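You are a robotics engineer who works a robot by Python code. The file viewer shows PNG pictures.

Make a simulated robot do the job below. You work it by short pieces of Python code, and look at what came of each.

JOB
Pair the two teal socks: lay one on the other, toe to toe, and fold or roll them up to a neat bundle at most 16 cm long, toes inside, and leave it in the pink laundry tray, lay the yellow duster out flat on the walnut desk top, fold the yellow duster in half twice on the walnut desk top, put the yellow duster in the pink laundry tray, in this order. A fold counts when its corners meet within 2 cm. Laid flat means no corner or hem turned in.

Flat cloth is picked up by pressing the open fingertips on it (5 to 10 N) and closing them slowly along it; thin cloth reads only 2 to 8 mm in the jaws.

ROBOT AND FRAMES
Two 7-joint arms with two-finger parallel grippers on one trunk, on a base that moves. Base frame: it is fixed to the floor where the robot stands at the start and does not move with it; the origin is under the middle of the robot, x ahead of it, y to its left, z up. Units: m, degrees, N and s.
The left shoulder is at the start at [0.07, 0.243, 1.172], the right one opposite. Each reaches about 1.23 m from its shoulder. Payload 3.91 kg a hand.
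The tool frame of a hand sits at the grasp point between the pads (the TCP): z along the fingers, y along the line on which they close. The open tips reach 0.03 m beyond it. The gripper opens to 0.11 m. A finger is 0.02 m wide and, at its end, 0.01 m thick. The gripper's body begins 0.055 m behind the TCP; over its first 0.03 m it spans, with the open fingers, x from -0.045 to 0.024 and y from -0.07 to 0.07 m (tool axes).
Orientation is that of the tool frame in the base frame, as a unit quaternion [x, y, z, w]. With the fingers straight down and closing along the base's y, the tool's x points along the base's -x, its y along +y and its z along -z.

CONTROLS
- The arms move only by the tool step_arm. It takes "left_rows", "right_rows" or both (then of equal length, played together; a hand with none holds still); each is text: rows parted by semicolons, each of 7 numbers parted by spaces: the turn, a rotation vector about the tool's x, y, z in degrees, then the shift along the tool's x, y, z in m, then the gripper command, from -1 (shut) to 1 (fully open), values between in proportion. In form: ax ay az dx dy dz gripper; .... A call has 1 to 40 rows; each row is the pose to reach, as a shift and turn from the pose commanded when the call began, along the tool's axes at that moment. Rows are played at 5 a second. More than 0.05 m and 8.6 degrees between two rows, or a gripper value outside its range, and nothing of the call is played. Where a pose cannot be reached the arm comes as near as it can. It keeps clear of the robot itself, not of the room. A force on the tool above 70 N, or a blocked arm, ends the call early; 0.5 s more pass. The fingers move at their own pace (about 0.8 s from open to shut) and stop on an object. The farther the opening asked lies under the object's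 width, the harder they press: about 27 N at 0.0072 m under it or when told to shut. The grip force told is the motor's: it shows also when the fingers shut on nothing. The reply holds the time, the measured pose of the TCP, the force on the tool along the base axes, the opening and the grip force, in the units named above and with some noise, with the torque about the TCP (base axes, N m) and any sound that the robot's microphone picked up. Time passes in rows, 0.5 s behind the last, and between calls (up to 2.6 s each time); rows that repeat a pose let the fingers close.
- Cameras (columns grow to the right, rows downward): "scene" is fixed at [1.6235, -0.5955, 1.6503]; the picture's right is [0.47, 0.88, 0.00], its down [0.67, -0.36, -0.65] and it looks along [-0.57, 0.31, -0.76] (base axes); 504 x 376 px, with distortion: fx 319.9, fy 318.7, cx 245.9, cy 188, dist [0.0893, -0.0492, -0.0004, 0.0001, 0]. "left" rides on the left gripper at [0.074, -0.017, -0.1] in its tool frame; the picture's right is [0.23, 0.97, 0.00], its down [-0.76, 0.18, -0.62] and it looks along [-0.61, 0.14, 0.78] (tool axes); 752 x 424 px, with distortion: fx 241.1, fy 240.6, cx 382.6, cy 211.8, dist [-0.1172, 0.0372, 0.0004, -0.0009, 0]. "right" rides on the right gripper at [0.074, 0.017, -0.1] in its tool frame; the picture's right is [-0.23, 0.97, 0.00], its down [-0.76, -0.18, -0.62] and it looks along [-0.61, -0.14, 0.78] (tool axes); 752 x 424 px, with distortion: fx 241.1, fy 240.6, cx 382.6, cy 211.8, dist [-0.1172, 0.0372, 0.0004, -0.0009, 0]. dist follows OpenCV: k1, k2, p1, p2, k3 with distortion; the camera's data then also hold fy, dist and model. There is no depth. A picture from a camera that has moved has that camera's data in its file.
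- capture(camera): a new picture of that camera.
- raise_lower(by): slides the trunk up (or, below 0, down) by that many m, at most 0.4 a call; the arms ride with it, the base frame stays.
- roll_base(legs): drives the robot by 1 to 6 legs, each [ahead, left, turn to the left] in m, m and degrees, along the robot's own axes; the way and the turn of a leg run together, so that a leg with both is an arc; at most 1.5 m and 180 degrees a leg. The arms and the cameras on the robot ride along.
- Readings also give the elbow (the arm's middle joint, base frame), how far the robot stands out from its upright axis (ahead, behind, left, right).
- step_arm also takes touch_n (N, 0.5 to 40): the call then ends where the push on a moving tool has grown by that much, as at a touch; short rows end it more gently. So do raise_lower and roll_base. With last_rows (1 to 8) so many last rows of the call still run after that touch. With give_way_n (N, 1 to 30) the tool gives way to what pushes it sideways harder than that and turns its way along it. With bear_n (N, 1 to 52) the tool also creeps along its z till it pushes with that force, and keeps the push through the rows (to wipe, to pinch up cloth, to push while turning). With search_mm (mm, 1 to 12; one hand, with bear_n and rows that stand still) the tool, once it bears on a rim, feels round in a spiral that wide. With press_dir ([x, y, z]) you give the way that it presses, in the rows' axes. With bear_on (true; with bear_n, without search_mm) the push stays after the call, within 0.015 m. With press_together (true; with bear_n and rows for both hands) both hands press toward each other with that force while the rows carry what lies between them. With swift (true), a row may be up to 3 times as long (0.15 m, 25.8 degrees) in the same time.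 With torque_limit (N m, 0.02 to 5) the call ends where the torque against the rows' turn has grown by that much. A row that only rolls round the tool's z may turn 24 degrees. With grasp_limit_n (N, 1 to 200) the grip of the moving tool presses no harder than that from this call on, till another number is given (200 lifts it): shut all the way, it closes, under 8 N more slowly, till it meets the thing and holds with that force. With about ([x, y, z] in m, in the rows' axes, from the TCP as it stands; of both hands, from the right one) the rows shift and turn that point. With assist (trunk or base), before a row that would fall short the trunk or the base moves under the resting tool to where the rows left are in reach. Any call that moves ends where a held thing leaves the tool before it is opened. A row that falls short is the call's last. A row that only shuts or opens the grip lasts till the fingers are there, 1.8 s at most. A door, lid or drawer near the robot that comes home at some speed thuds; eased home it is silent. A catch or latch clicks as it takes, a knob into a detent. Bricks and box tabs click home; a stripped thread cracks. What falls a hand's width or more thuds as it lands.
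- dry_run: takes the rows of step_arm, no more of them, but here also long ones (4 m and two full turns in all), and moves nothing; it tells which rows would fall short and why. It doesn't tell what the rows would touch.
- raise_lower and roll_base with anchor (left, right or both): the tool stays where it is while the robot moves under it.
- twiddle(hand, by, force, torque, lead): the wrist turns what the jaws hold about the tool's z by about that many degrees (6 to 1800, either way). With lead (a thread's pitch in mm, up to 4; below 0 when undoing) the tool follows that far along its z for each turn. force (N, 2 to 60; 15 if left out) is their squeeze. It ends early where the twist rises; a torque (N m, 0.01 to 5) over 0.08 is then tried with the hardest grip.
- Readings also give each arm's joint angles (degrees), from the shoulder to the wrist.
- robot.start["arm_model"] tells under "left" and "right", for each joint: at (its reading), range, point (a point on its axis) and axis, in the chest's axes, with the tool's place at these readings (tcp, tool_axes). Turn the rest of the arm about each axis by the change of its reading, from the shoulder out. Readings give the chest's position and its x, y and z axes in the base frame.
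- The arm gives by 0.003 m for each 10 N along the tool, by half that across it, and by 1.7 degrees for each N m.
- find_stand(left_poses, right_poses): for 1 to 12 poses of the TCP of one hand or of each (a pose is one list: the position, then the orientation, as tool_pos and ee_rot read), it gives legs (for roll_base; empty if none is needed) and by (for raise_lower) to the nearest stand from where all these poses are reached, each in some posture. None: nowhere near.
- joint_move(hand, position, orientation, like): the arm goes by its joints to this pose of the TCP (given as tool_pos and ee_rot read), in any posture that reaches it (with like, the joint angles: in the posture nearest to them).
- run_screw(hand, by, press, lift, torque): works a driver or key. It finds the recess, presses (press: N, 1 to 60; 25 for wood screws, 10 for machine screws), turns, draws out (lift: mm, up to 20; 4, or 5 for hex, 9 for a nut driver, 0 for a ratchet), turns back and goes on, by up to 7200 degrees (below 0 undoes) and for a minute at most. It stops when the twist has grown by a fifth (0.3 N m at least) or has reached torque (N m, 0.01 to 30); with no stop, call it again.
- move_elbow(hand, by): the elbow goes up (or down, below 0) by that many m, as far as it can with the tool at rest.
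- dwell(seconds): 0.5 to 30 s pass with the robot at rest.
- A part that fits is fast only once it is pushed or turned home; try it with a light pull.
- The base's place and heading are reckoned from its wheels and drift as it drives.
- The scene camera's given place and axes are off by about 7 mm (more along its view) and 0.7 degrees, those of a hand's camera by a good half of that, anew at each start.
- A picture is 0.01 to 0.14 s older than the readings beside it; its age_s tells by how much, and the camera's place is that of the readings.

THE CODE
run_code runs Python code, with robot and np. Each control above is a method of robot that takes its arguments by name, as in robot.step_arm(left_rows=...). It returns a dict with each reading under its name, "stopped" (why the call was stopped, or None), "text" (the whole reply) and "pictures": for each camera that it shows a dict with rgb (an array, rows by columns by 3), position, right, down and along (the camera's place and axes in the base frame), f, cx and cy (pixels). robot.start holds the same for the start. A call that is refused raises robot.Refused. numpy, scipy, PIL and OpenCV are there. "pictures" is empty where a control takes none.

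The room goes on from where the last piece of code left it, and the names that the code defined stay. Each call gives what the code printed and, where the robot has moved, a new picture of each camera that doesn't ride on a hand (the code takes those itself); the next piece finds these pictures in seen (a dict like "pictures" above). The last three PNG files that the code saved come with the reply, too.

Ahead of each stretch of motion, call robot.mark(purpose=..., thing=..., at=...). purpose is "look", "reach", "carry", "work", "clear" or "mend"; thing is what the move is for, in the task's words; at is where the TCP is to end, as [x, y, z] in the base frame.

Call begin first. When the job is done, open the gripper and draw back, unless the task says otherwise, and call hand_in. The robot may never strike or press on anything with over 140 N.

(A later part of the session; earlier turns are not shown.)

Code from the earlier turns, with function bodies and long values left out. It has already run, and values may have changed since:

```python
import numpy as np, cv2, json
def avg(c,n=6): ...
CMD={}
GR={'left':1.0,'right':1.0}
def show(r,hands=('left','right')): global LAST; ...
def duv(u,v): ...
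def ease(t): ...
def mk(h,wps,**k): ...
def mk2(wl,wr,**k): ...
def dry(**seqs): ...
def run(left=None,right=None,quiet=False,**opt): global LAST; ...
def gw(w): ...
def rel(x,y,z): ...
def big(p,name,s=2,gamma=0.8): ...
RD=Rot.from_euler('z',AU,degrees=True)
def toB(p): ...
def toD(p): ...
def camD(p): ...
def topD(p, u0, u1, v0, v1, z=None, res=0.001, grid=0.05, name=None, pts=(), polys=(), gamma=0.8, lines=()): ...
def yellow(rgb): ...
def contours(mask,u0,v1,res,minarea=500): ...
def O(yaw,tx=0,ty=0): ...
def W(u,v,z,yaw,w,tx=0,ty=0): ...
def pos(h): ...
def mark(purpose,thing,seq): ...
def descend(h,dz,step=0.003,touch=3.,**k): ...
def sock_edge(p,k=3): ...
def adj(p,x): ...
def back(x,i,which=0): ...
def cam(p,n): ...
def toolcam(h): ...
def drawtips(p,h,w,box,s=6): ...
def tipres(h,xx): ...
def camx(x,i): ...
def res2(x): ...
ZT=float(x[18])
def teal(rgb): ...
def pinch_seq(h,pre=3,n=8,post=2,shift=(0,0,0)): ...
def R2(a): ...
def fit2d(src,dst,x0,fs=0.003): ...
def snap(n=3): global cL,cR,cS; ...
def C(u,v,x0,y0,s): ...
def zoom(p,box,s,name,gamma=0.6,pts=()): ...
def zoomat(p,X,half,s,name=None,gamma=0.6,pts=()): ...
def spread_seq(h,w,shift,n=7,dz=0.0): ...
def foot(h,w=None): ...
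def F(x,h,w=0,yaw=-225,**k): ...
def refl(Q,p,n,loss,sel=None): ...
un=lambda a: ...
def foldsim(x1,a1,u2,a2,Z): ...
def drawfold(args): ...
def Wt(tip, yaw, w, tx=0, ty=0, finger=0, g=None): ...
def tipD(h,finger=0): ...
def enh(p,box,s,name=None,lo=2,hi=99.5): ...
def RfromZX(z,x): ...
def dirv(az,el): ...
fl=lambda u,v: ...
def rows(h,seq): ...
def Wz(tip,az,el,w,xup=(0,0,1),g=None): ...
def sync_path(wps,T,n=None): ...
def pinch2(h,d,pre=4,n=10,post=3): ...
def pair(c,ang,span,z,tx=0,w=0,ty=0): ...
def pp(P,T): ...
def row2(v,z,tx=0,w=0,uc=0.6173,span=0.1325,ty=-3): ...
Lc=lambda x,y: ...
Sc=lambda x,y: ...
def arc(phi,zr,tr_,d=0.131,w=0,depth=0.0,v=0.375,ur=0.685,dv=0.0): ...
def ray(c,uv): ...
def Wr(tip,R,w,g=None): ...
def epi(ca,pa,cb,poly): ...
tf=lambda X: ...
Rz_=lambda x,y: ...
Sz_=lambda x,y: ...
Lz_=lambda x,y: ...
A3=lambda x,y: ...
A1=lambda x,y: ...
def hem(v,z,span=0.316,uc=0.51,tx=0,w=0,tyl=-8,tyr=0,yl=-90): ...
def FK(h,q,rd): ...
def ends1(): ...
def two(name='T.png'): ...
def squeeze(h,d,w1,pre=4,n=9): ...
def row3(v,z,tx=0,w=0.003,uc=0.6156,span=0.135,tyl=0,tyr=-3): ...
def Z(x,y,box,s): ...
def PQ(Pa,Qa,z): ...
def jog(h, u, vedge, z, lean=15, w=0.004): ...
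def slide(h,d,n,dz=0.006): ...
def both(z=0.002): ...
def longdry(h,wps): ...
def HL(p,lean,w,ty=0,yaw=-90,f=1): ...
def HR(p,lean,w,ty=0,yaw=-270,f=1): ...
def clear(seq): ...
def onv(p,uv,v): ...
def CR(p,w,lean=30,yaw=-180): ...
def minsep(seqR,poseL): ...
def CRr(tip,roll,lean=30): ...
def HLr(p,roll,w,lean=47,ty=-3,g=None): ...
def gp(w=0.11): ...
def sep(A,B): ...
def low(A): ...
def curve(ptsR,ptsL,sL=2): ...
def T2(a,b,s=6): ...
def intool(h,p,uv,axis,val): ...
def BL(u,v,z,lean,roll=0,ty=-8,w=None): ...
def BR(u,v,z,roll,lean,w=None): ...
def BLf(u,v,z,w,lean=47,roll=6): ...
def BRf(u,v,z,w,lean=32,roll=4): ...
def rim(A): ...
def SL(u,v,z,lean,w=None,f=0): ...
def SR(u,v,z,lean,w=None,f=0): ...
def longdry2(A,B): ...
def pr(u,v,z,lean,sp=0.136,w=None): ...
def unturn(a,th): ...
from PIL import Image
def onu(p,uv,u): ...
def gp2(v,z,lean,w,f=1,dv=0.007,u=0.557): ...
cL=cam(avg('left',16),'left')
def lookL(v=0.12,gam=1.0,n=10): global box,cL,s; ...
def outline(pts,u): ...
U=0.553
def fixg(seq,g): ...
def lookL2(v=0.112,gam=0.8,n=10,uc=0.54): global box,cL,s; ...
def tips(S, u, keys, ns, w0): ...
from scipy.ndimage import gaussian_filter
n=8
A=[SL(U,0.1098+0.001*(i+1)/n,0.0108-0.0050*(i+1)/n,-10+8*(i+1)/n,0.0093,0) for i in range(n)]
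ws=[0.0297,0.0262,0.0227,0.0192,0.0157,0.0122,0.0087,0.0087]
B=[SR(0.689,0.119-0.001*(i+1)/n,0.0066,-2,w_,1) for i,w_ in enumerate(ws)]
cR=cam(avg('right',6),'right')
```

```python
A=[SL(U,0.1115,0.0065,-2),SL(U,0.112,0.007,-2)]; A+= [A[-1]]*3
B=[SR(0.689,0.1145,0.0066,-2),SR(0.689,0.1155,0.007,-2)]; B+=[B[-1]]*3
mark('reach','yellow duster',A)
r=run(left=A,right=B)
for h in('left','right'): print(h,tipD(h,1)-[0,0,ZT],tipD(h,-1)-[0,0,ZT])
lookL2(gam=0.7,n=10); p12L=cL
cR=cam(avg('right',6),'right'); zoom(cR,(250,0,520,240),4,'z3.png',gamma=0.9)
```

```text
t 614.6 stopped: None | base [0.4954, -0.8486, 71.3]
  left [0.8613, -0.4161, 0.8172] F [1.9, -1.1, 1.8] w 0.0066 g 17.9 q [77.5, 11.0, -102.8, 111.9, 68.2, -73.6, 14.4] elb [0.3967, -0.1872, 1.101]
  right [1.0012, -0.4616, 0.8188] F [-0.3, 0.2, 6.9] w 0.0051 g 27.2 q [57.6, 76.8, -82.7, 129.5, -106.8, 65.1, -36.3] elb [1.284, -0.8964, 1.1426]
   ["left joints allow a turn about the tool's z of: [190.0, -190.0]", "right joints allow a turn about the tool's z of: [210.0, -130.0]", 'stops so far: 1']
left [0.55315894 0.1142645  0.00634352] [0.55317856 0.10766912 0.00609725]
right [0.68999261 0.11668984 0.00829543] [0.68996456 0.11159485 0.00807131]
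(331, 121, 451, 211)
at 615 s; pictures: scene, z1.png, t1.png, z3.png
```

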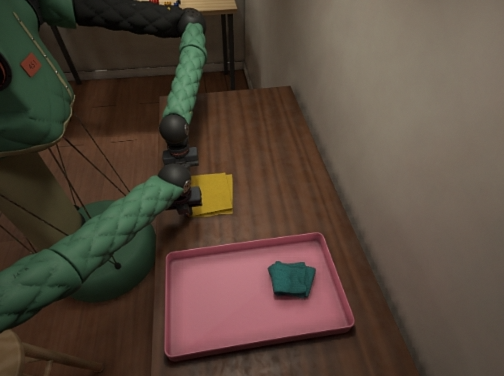

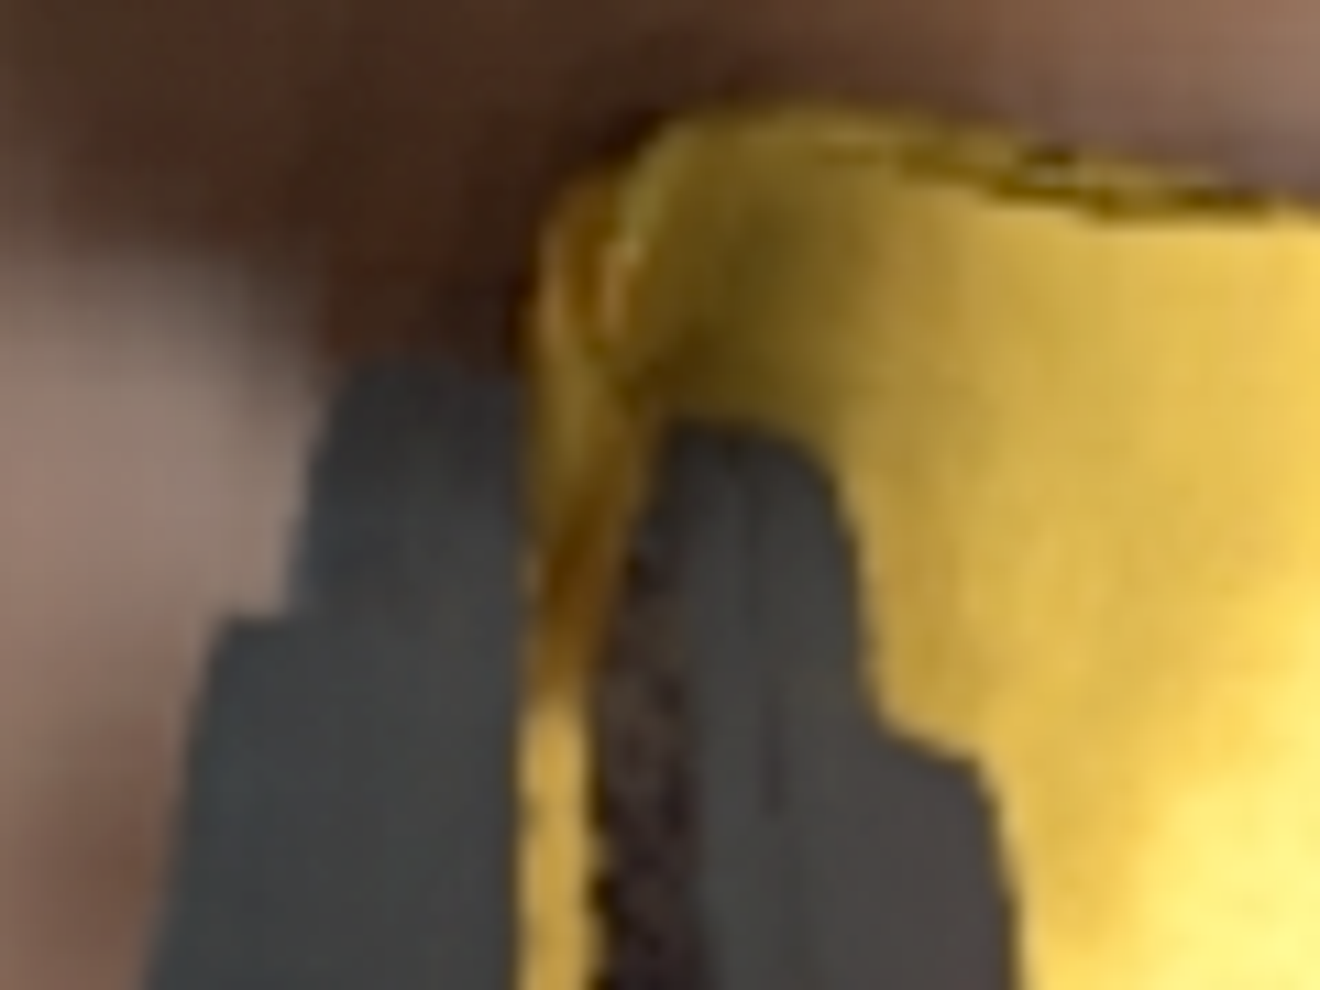

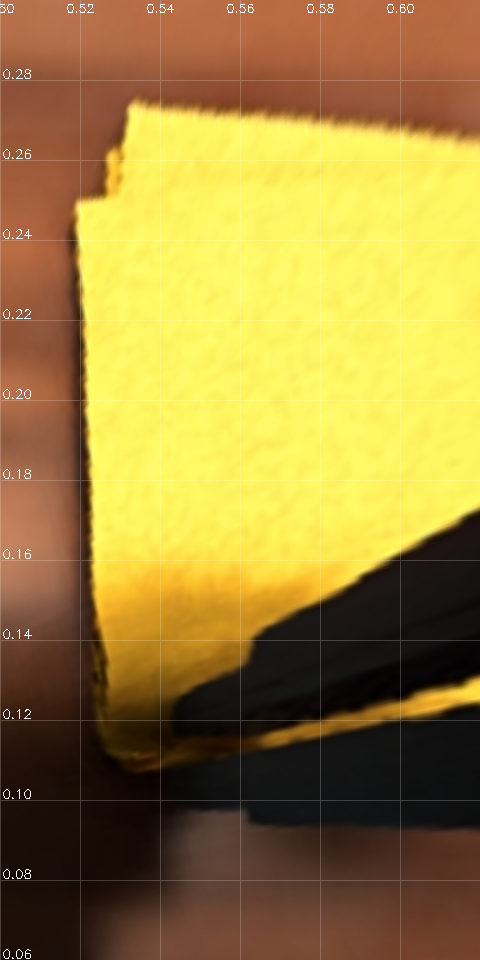

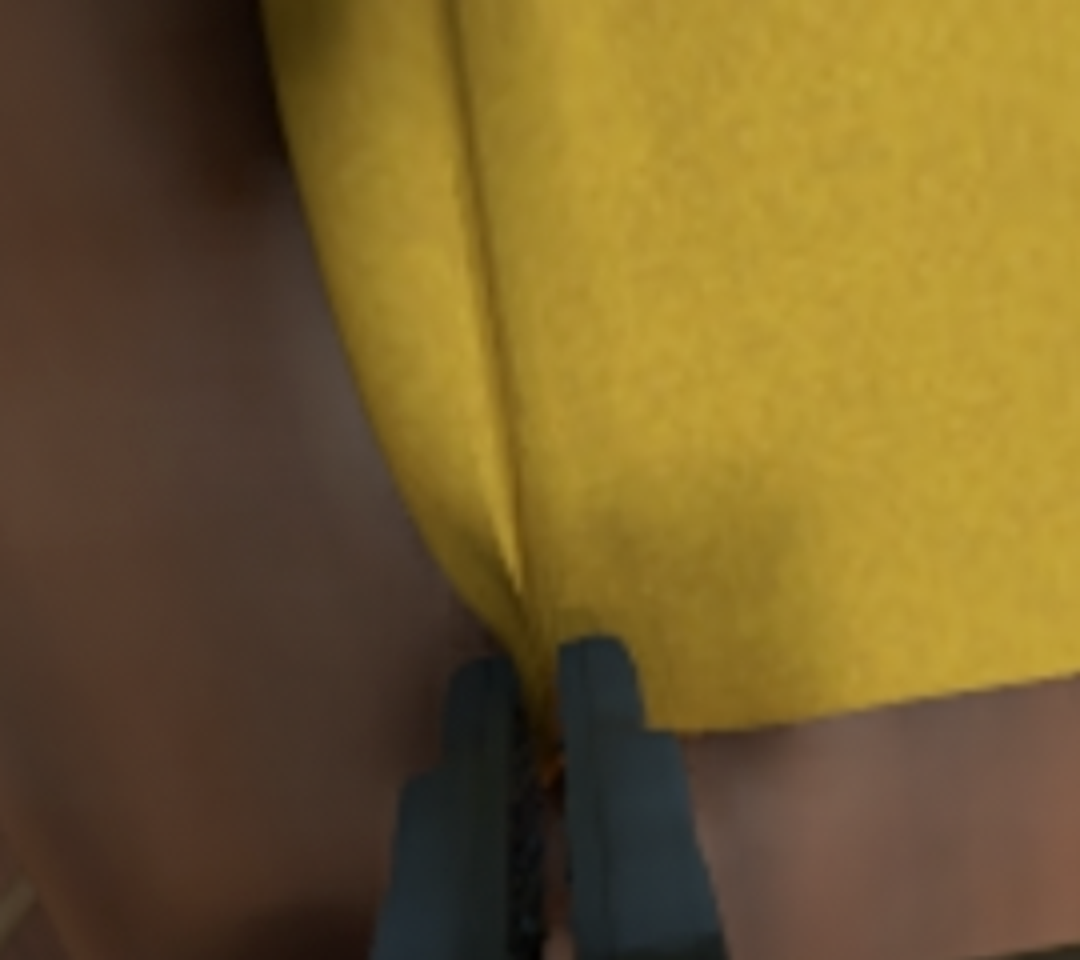

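```python
cL=cam(avg('left',10),'left'); cR=cam(avg('right',8),'right'); cS=cam(avg('scene',12),'scene')
topD(cL,0.50,0.64,0.08,0.30,z=ZT+0.005,res=0.00025,grid=0.02,name='t1.png',gamma=1.6)
topD(cR,0.56,0.74,0.08,0.30,z=ZT+0.005,res=0.0003,grid=0.02,name='t3.png',gamma=1.0)
zoom(cS,(175,160,245,225),14,'z3.png',gamma=0.9)
```

```text
at 615 s; pictures: t1.png, t3.png, z3.png
```

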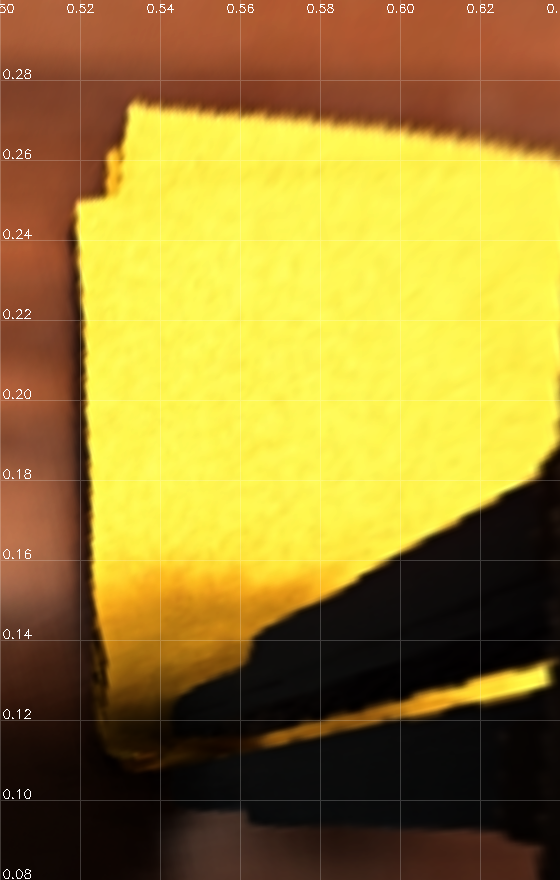

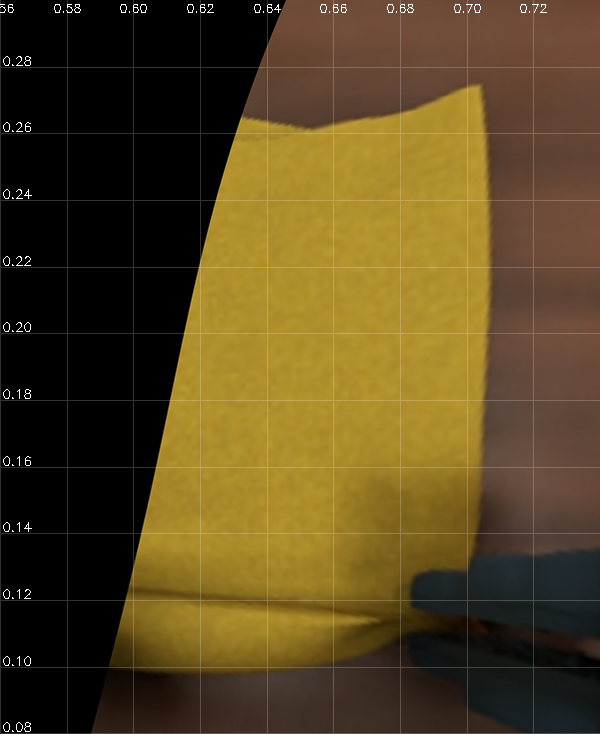

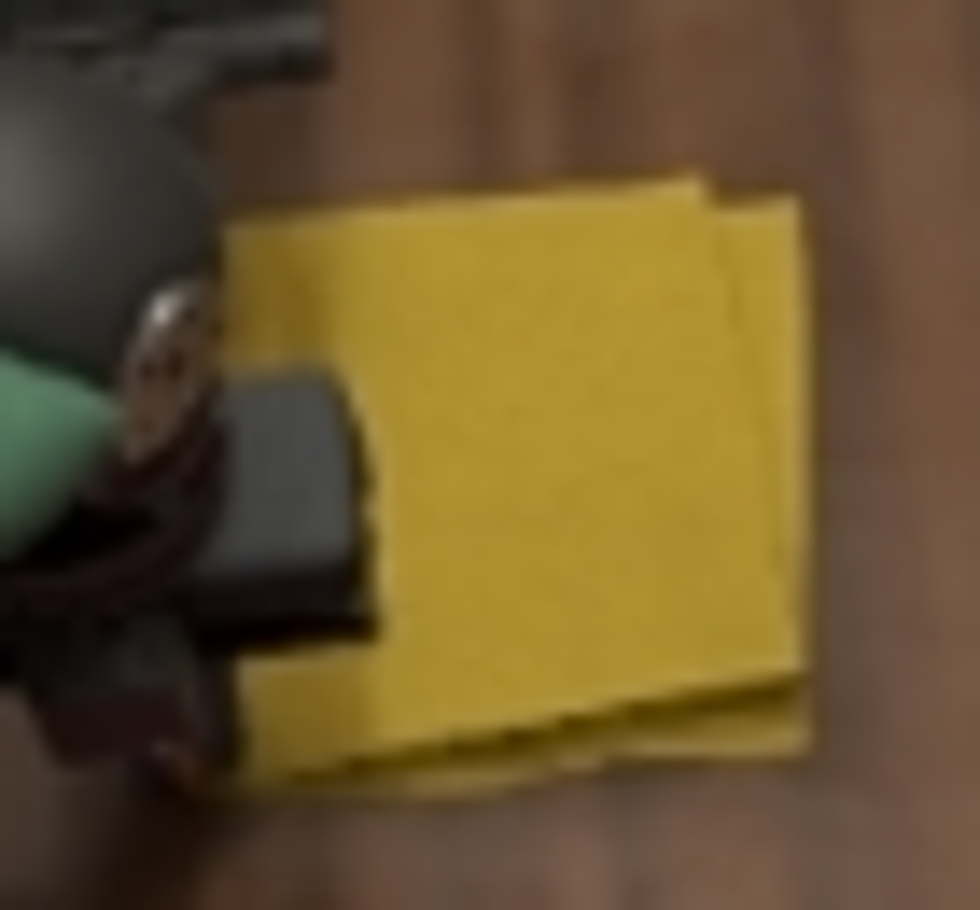

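```python
r=robot.dwell(seconds=0.5); show(r)
cL=cam(avg('left',24),'left')
bb=(368,122,448,192); im=np.clip(cL['rgb'][bb[1]:bb[3],bb[0]:bb[2]].astype(float),0,255)
g=im[...,0]*0.5+im[...,1]*0.5-im[...,2]*0.5
gg=g-0.7*gaussian_filter(g,3); gg=np.clip((gg-np.percentile(gg,2))/(np.percentile(gg,99.5)-np.percentile(gg,2)),0,1)*255
Image.fromarray(gg.astype(np.uint8)).resize((1120,980),Image.BICUBIC).save('z2.png')
zoom(cL,bb,14,'z1.png',gamma=0.6)
zoom(cL,(330,110,640,300),4,'z3.png',gamma=1.0)
```

```text
t 615.1 stopped: None | base [0.4954, -0.8486, 71.3]
  left [0.8612, -0.4161, 0.8172] F [1.5, -0.6, 3.4] w 0.0066 g 18.3 q [77.5, 11.0, -102.8, 111.9, 68.2, -73.6, 14.4] elb [0.3967, -0.1872, 1.101]
  right [1.0012, -0.4616, 0.8189] F [-1.5, -1.0, 7.2] w 0.0051 g 27.6 q [57.6, 76.8, -82.7, 129.5, -106.8, 65.1, -36.3] elb [1.284, -0.8964, 1.1426]
   ['stops so far: 1']
at 615 s; pictures: scene, z2.png, z1.png, z3.png
```

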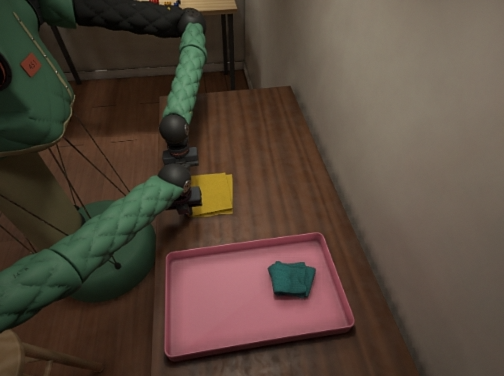

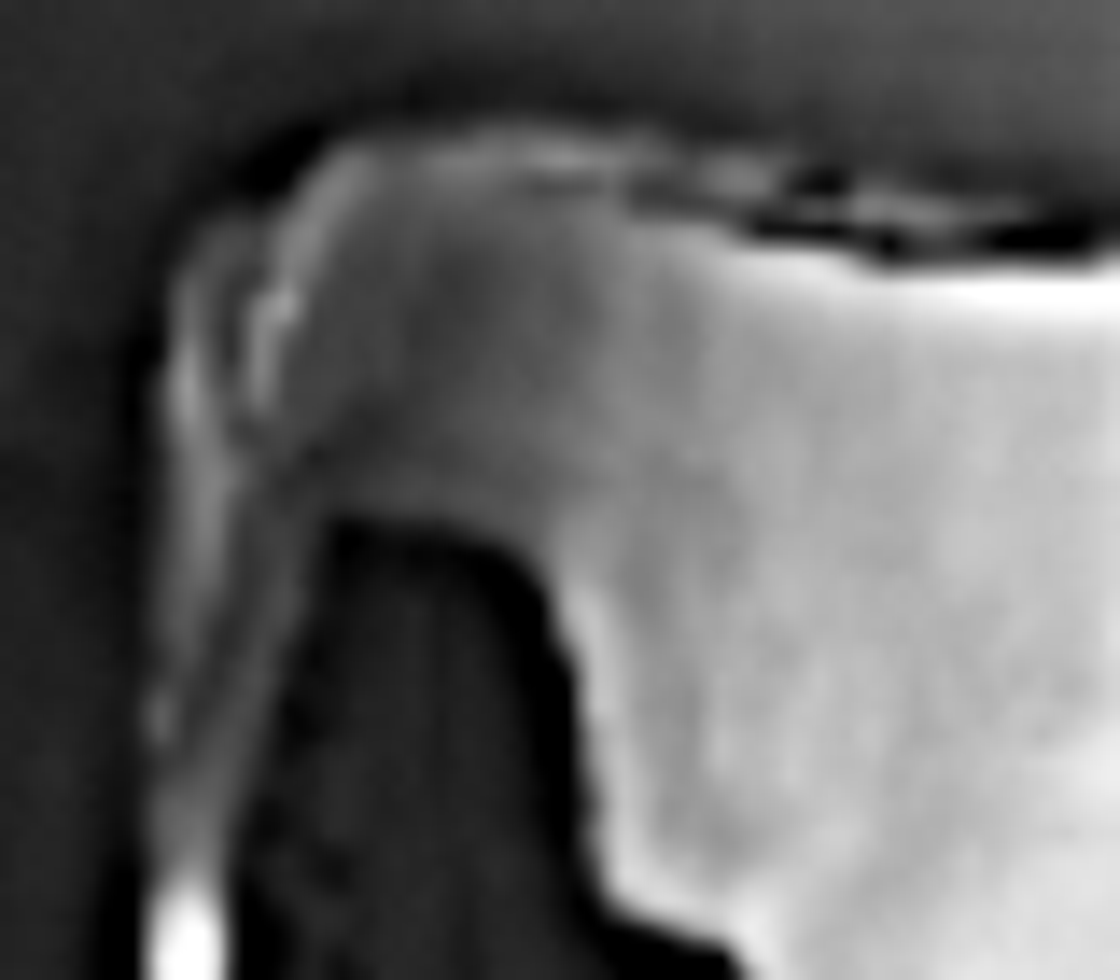

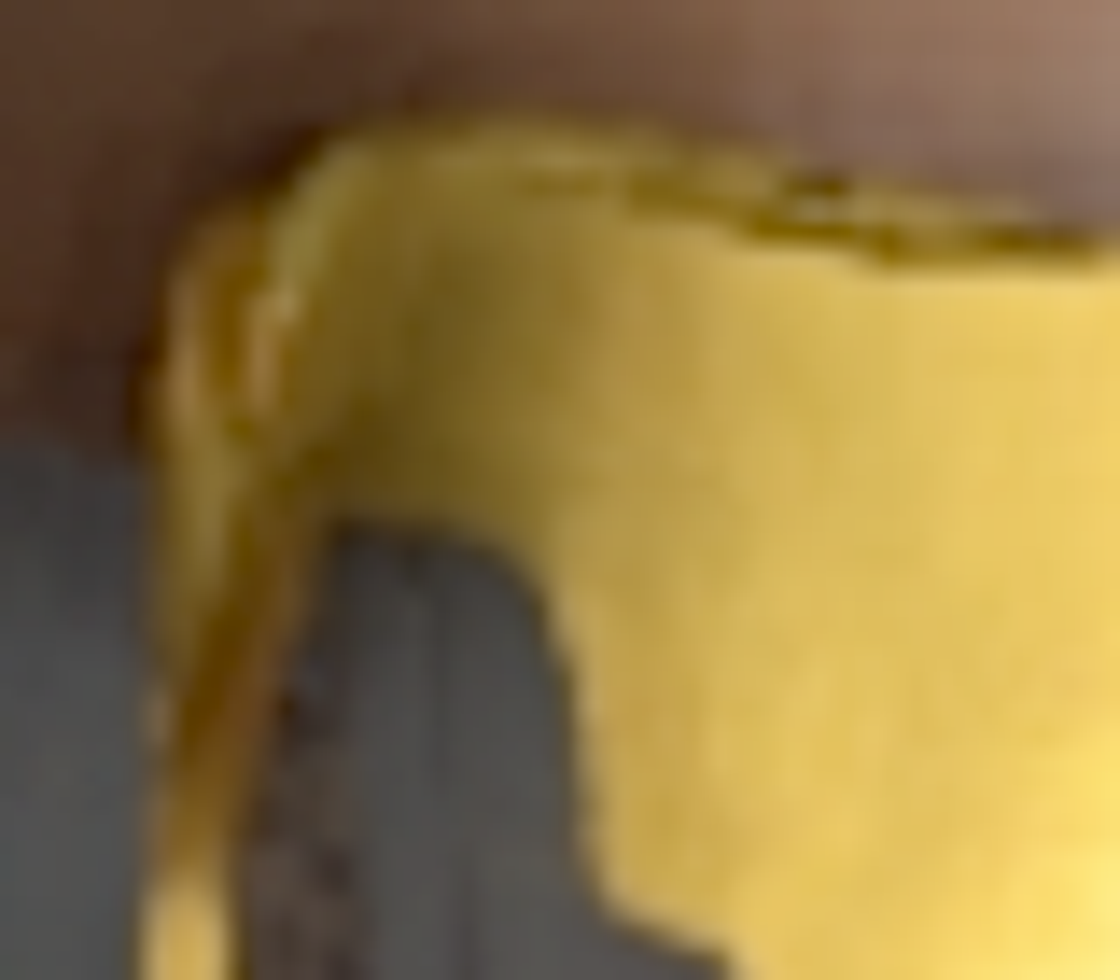

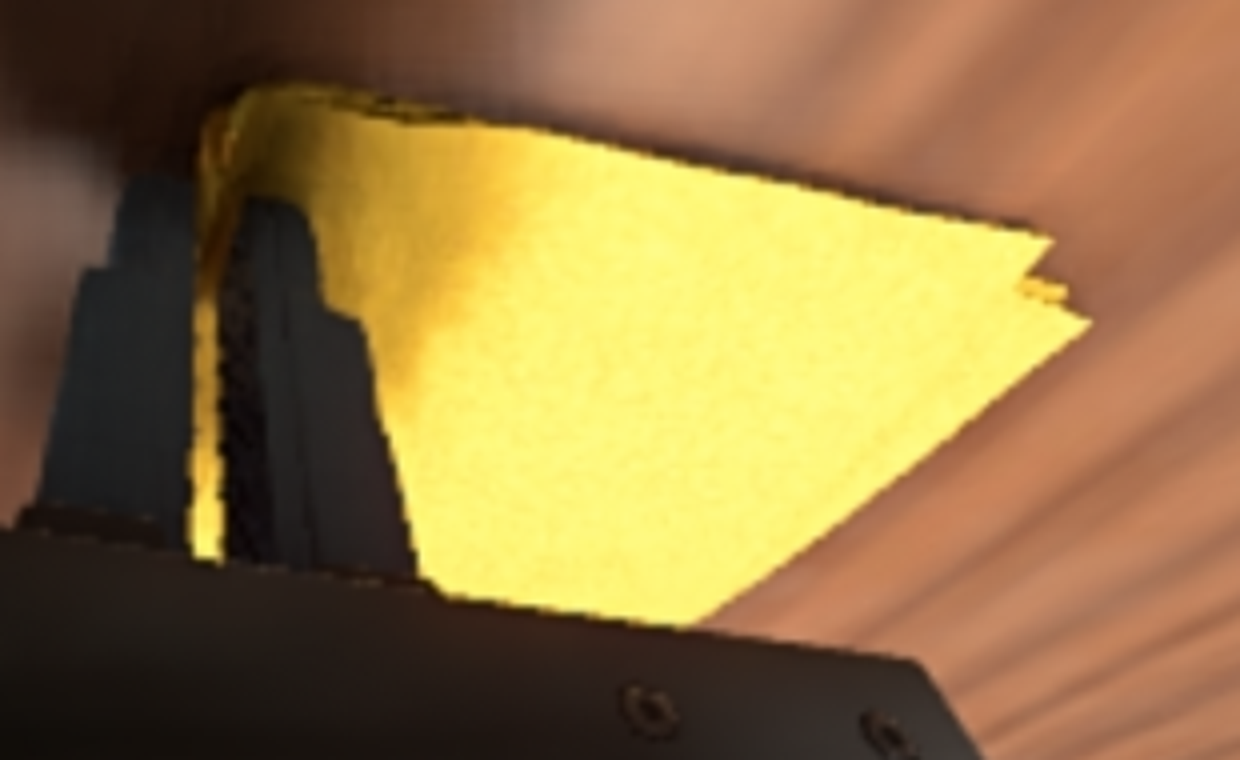

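```python
def SLt(u,v,z,lean,ty,w=None,f=0): return Wt([u,v,ZT+z],-90,w or 0,tx=lean,ty=ty,finger=f,g=(-1.0 if w is None else None))
A1=[SL(U,0.1145,0.0065,-2,0.014,1),SL(U,0.115,0.007,-2,0.022,1),SL(U,0.117,0.010,-2,0.030,1),SL(U,0.120,0.017,-2,0.034,1)]
save=(CMD['left'],GR['left'])
CMD['left']=(A1[-1][0],A1[-1][1]); GR['left']=A1[-1][2]
q=sync_path({'left':[SL(0.550,0.125,0.042,-2,0.034,1),SLt(0.530,0.19,0.048,0,-2,0.02),SLt(0.5145,0.241,0.018,0,1.5,0.004)]},[0,0.7,1.5,2.6])
CMD['left'],GR['left']=save
S_=q['left']; n=len(S_)
gs=[0.034]*(n-8)+[0.028,0.022,0.016,0.010,0.004,0.004,0.004,0.004]
S_=[(p,R,gw(w_)) for (p,R,_),w_ in zip(S_,gs)]
A=A1+S_
print(low(A),sep(A,[(CMD['right'][0],CMD['right'][1],GR['right'])]*len(A)).min())
dry(left=A)
mark('mend','yellow duster',A)
r=run(left=A)
print(tipD('left',0)-[0,0,ZT],toD(np.array(r['left_elbow'])))
```

```text
[0.004 0.004 0.007 0.014 0.017 0.024 0.032 0.037 0.041 0.043 0.046 0.047
 0.047 0.045 0.041 0.035 0.027 0.021 0.018] 0.037
DRY every row is in reach
t 619.2 stopped: None | base [0.4954, -0.8486, 71.3]
  left [0.8717, -0.2816, 0.828] F [0.7, 0.2, -0.3] w 0.0045 g 0.1 q [81.3, 11.3, -101.8, 97.9, 79.1, -79.3, -1.6] elb [0.3937, -0.1781, 1.1343]
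   ["left joints allow a turn about the tool's z of: [170.0, -190.0]", 'stops so far: 1']
[0.51386081 0.24021819 0.01672708] [0.02922245 0.18106552 1.1343    ]
at 619 s; pictures: scene
```

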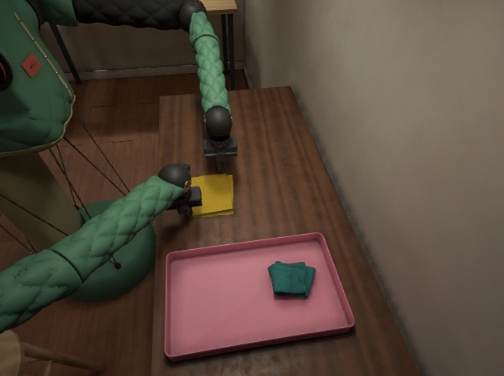

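```python
cL=cam(avg('left',10),'left'); cS=cam(avg('scene',10),'scene'); p13L=cL
topD(cL,0.49,0.60,0.08,0.30,z=ZT+0.003,res=0.00022,grid=0.02,name='t1.png',gamma=1.2)
zoom(cL,(150,60,520,260),4,'z1.png',gamma=0.9)
zoom(cS,(165,155,245,225),12,'z3.png',gamma=0.9)
print(cL['position']-[0,0,ZT])
```

```text
[0.44579172 0.22475905 0.14887277]
at 619 s; pictures: t1.png, z1.png, z3.png
```

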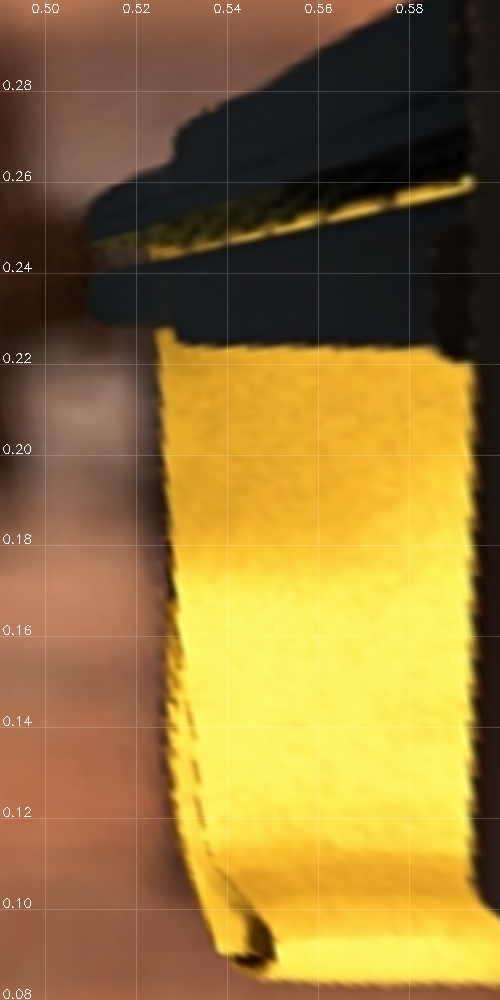

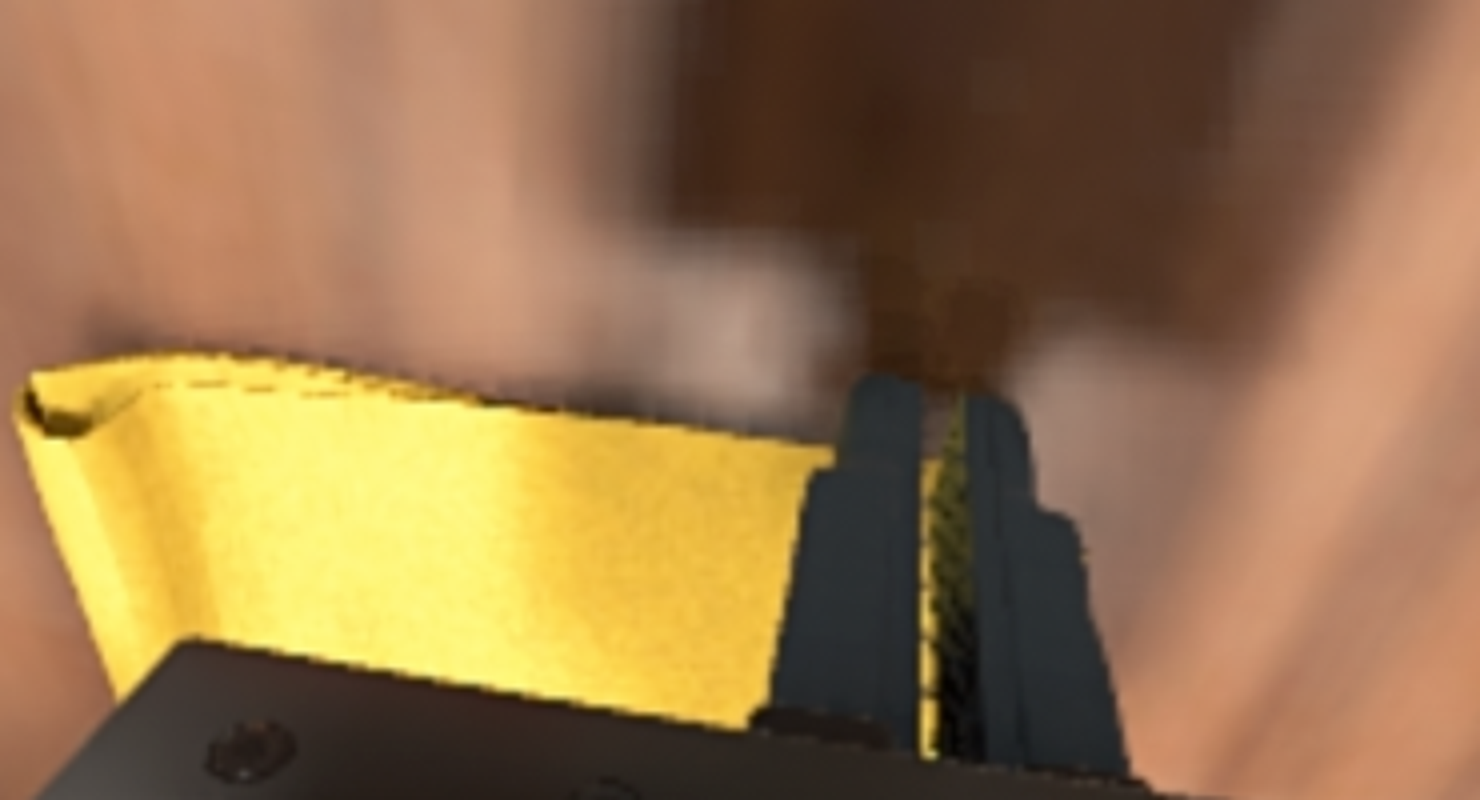

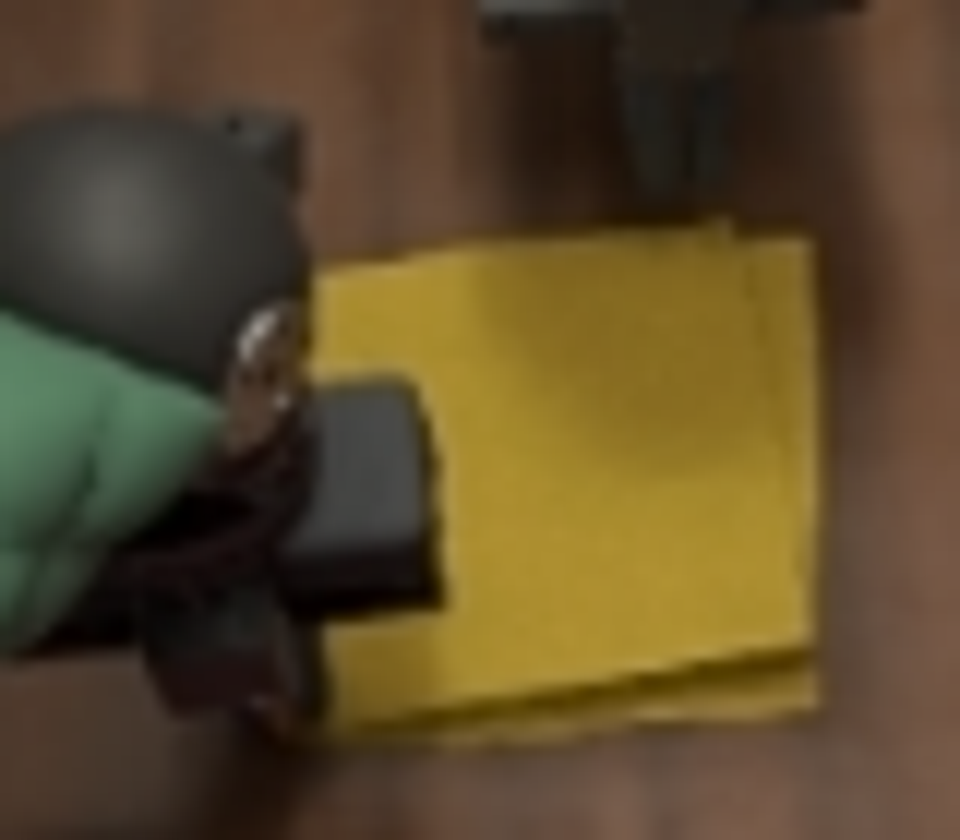

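```python
A=[SLt(0.5165,0.241,0.013,0,1.5,0.004),SLt(0.518,0.241,0.009,0,1.5,0.004),SLt(0.5188,0.241,0.006,0,1.5,0.004),SLt(0.5188,0.241,0.0045,0,1.5,0.004)]
mark('mend','yellow duster',A)
r=run(left=A); print(tipD('left',0)-[0,0,ZT])
p,R=CMD['left']; g=GR['left']
A=[(p,R,g)]*4+[(p+RD.apply([0,0.0015*(i+1),0]),R,g) for i in range(6)]
r=run(left=A,bear_n=3,bear_on=True); print(tipD('left',0)-[0,0,ZT])
cL=cam(avg('left',10),'left'); cS=cam(avg('scene',10),'scene'); p14L=cL
topD(cL,0.49,0.60,0.08,0.30,z=ZT+0.003,res=0.00022,grid=0.02,name='t1.png',gamma=1.2)
zoom(cL,(130,60,500,260),4,'z1.png',gamma=0.9)
zoom(cS,(165,155,245,225),12,'z3.png',gamma=0.9)
```

```text
t 620.3 stopped: None | base [0.4954, -0.8486, 71.3]
  left [0.8748, -0.2836, 0.8132] F [0.3, -0.2, -0.6] w 0.0045 g 0.1 q [81.0, 10.6, -102.8, 97.0, 78.8, -78.2, -1.6] elb [0.4027, -0.1801, 1.1302]
   ["left joints allow a turn about the tool's z of: [170.0, -180.0]", 'stops so far: 1']
[0.51749476 0.23941653 0.00192564]
t 622.6 stopped: None | base [0.4954, -0.8486, 71.3]
  left [0.8766, -0.2745, 0.813] F [0.0, -0.9, 2.6] w 0.0045 g 0.2 q [80.8, 10.6, -102.6, 95.8, 78.9, -78.1, -2.7] elb [0.4019, -0.1828, 1.1295]
   ["left joints allow a turn about the tool's z of: [170.0, -180.0]", 'stops so far: 1']
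[0.51626538 0.2486137  0.00172414]
at 623 s; pictures: scene, t1.png, z1.png, z3.png
```

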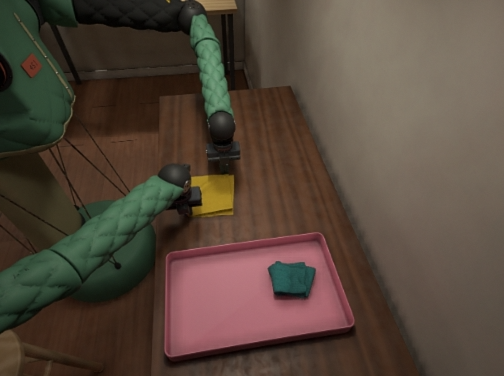

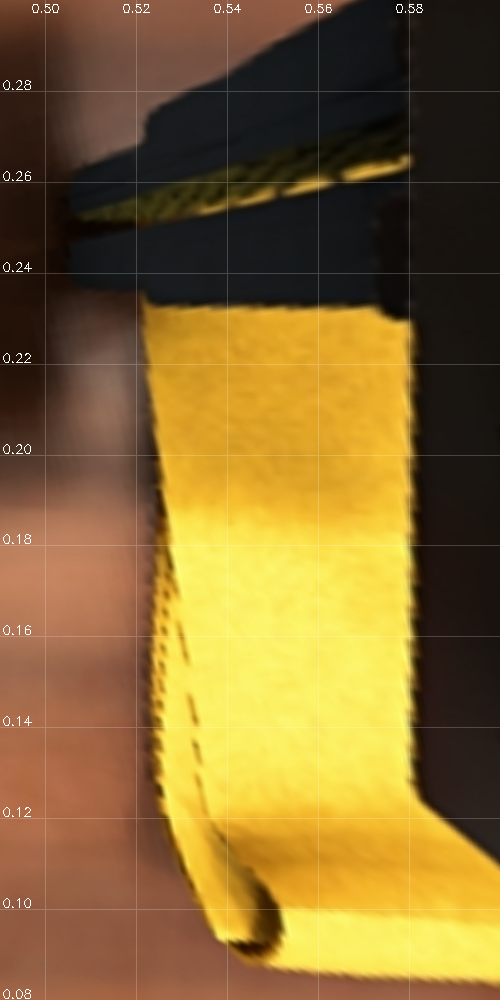

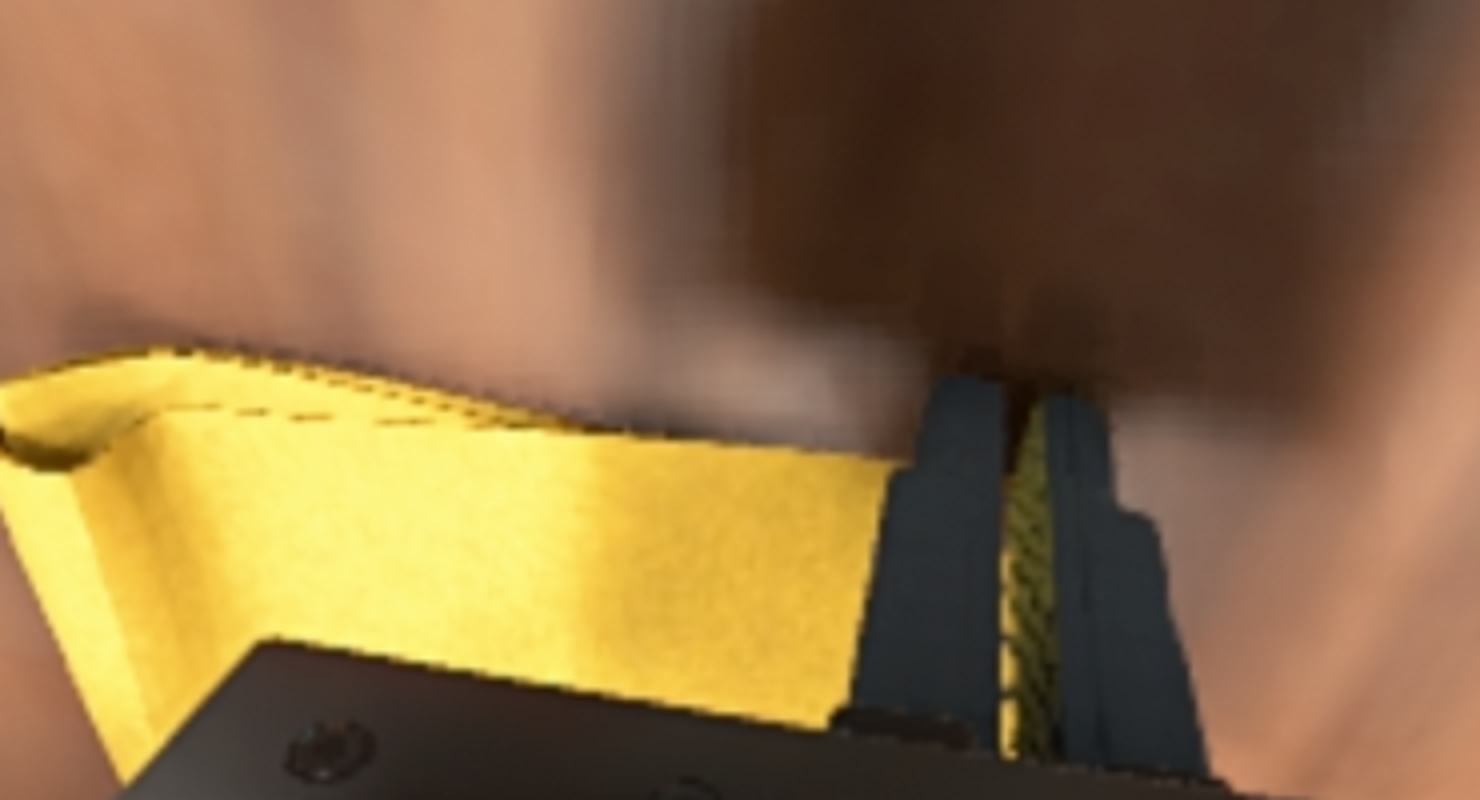

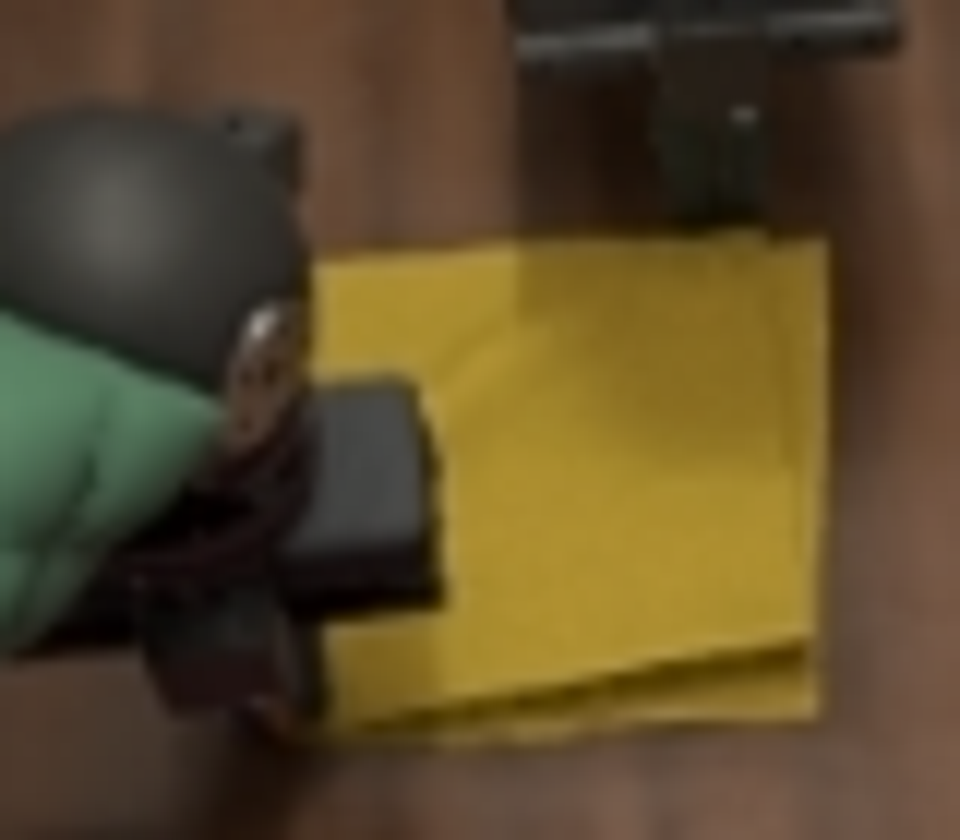

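```python
p,R=CMD['left']; g=GR['left']
A=[(p+RD.apply([0.0045*(i+1)/7,0.011*(i+1)/7,0]),R,g) for i in range(7)]
mark('mend','yellow duster',A)
r=run(left=A,bear_n=3,bear_on=True); print(tipD('left',0)-[0,0,ZT])
cL=cam(avg('left',10),'left'); cS=cam(avg('scene',16),'scene'); p15L=cL
topD(cL,0.49,0.60,0.08,0.30,z=ZT+0.003,res=0.00022,grid=0.02,name='t1.png',gamma=1.2)
zoom(cL,(100,60,470,260),4,'z1.png',gamma=0.9)
zoom(cS,(185,160,245,222),15,'z3.png',gamma=0.9)
```

```text
t 624.3 stopped: None | base [0.4954, -0.8486, 71.3]
  left [0.8856, -0.2661, 0.8129] F [-0.3, -0.4, 3.9] w 0.0042 g 0.1 q [80.7, 10.0, -102.3, 94.0, 79.3, -78.2, -4.0] elb [0.4068, -0.1861, 1.1283]
   ["left joints allow a turn about the tool's z of: [160.0, -180.0]", 'stops so far: 1']
[0.5219481  0.25949363 0.00162564]
at 624 s; pictures: scene, t1.png, z1.png, z3.png
```

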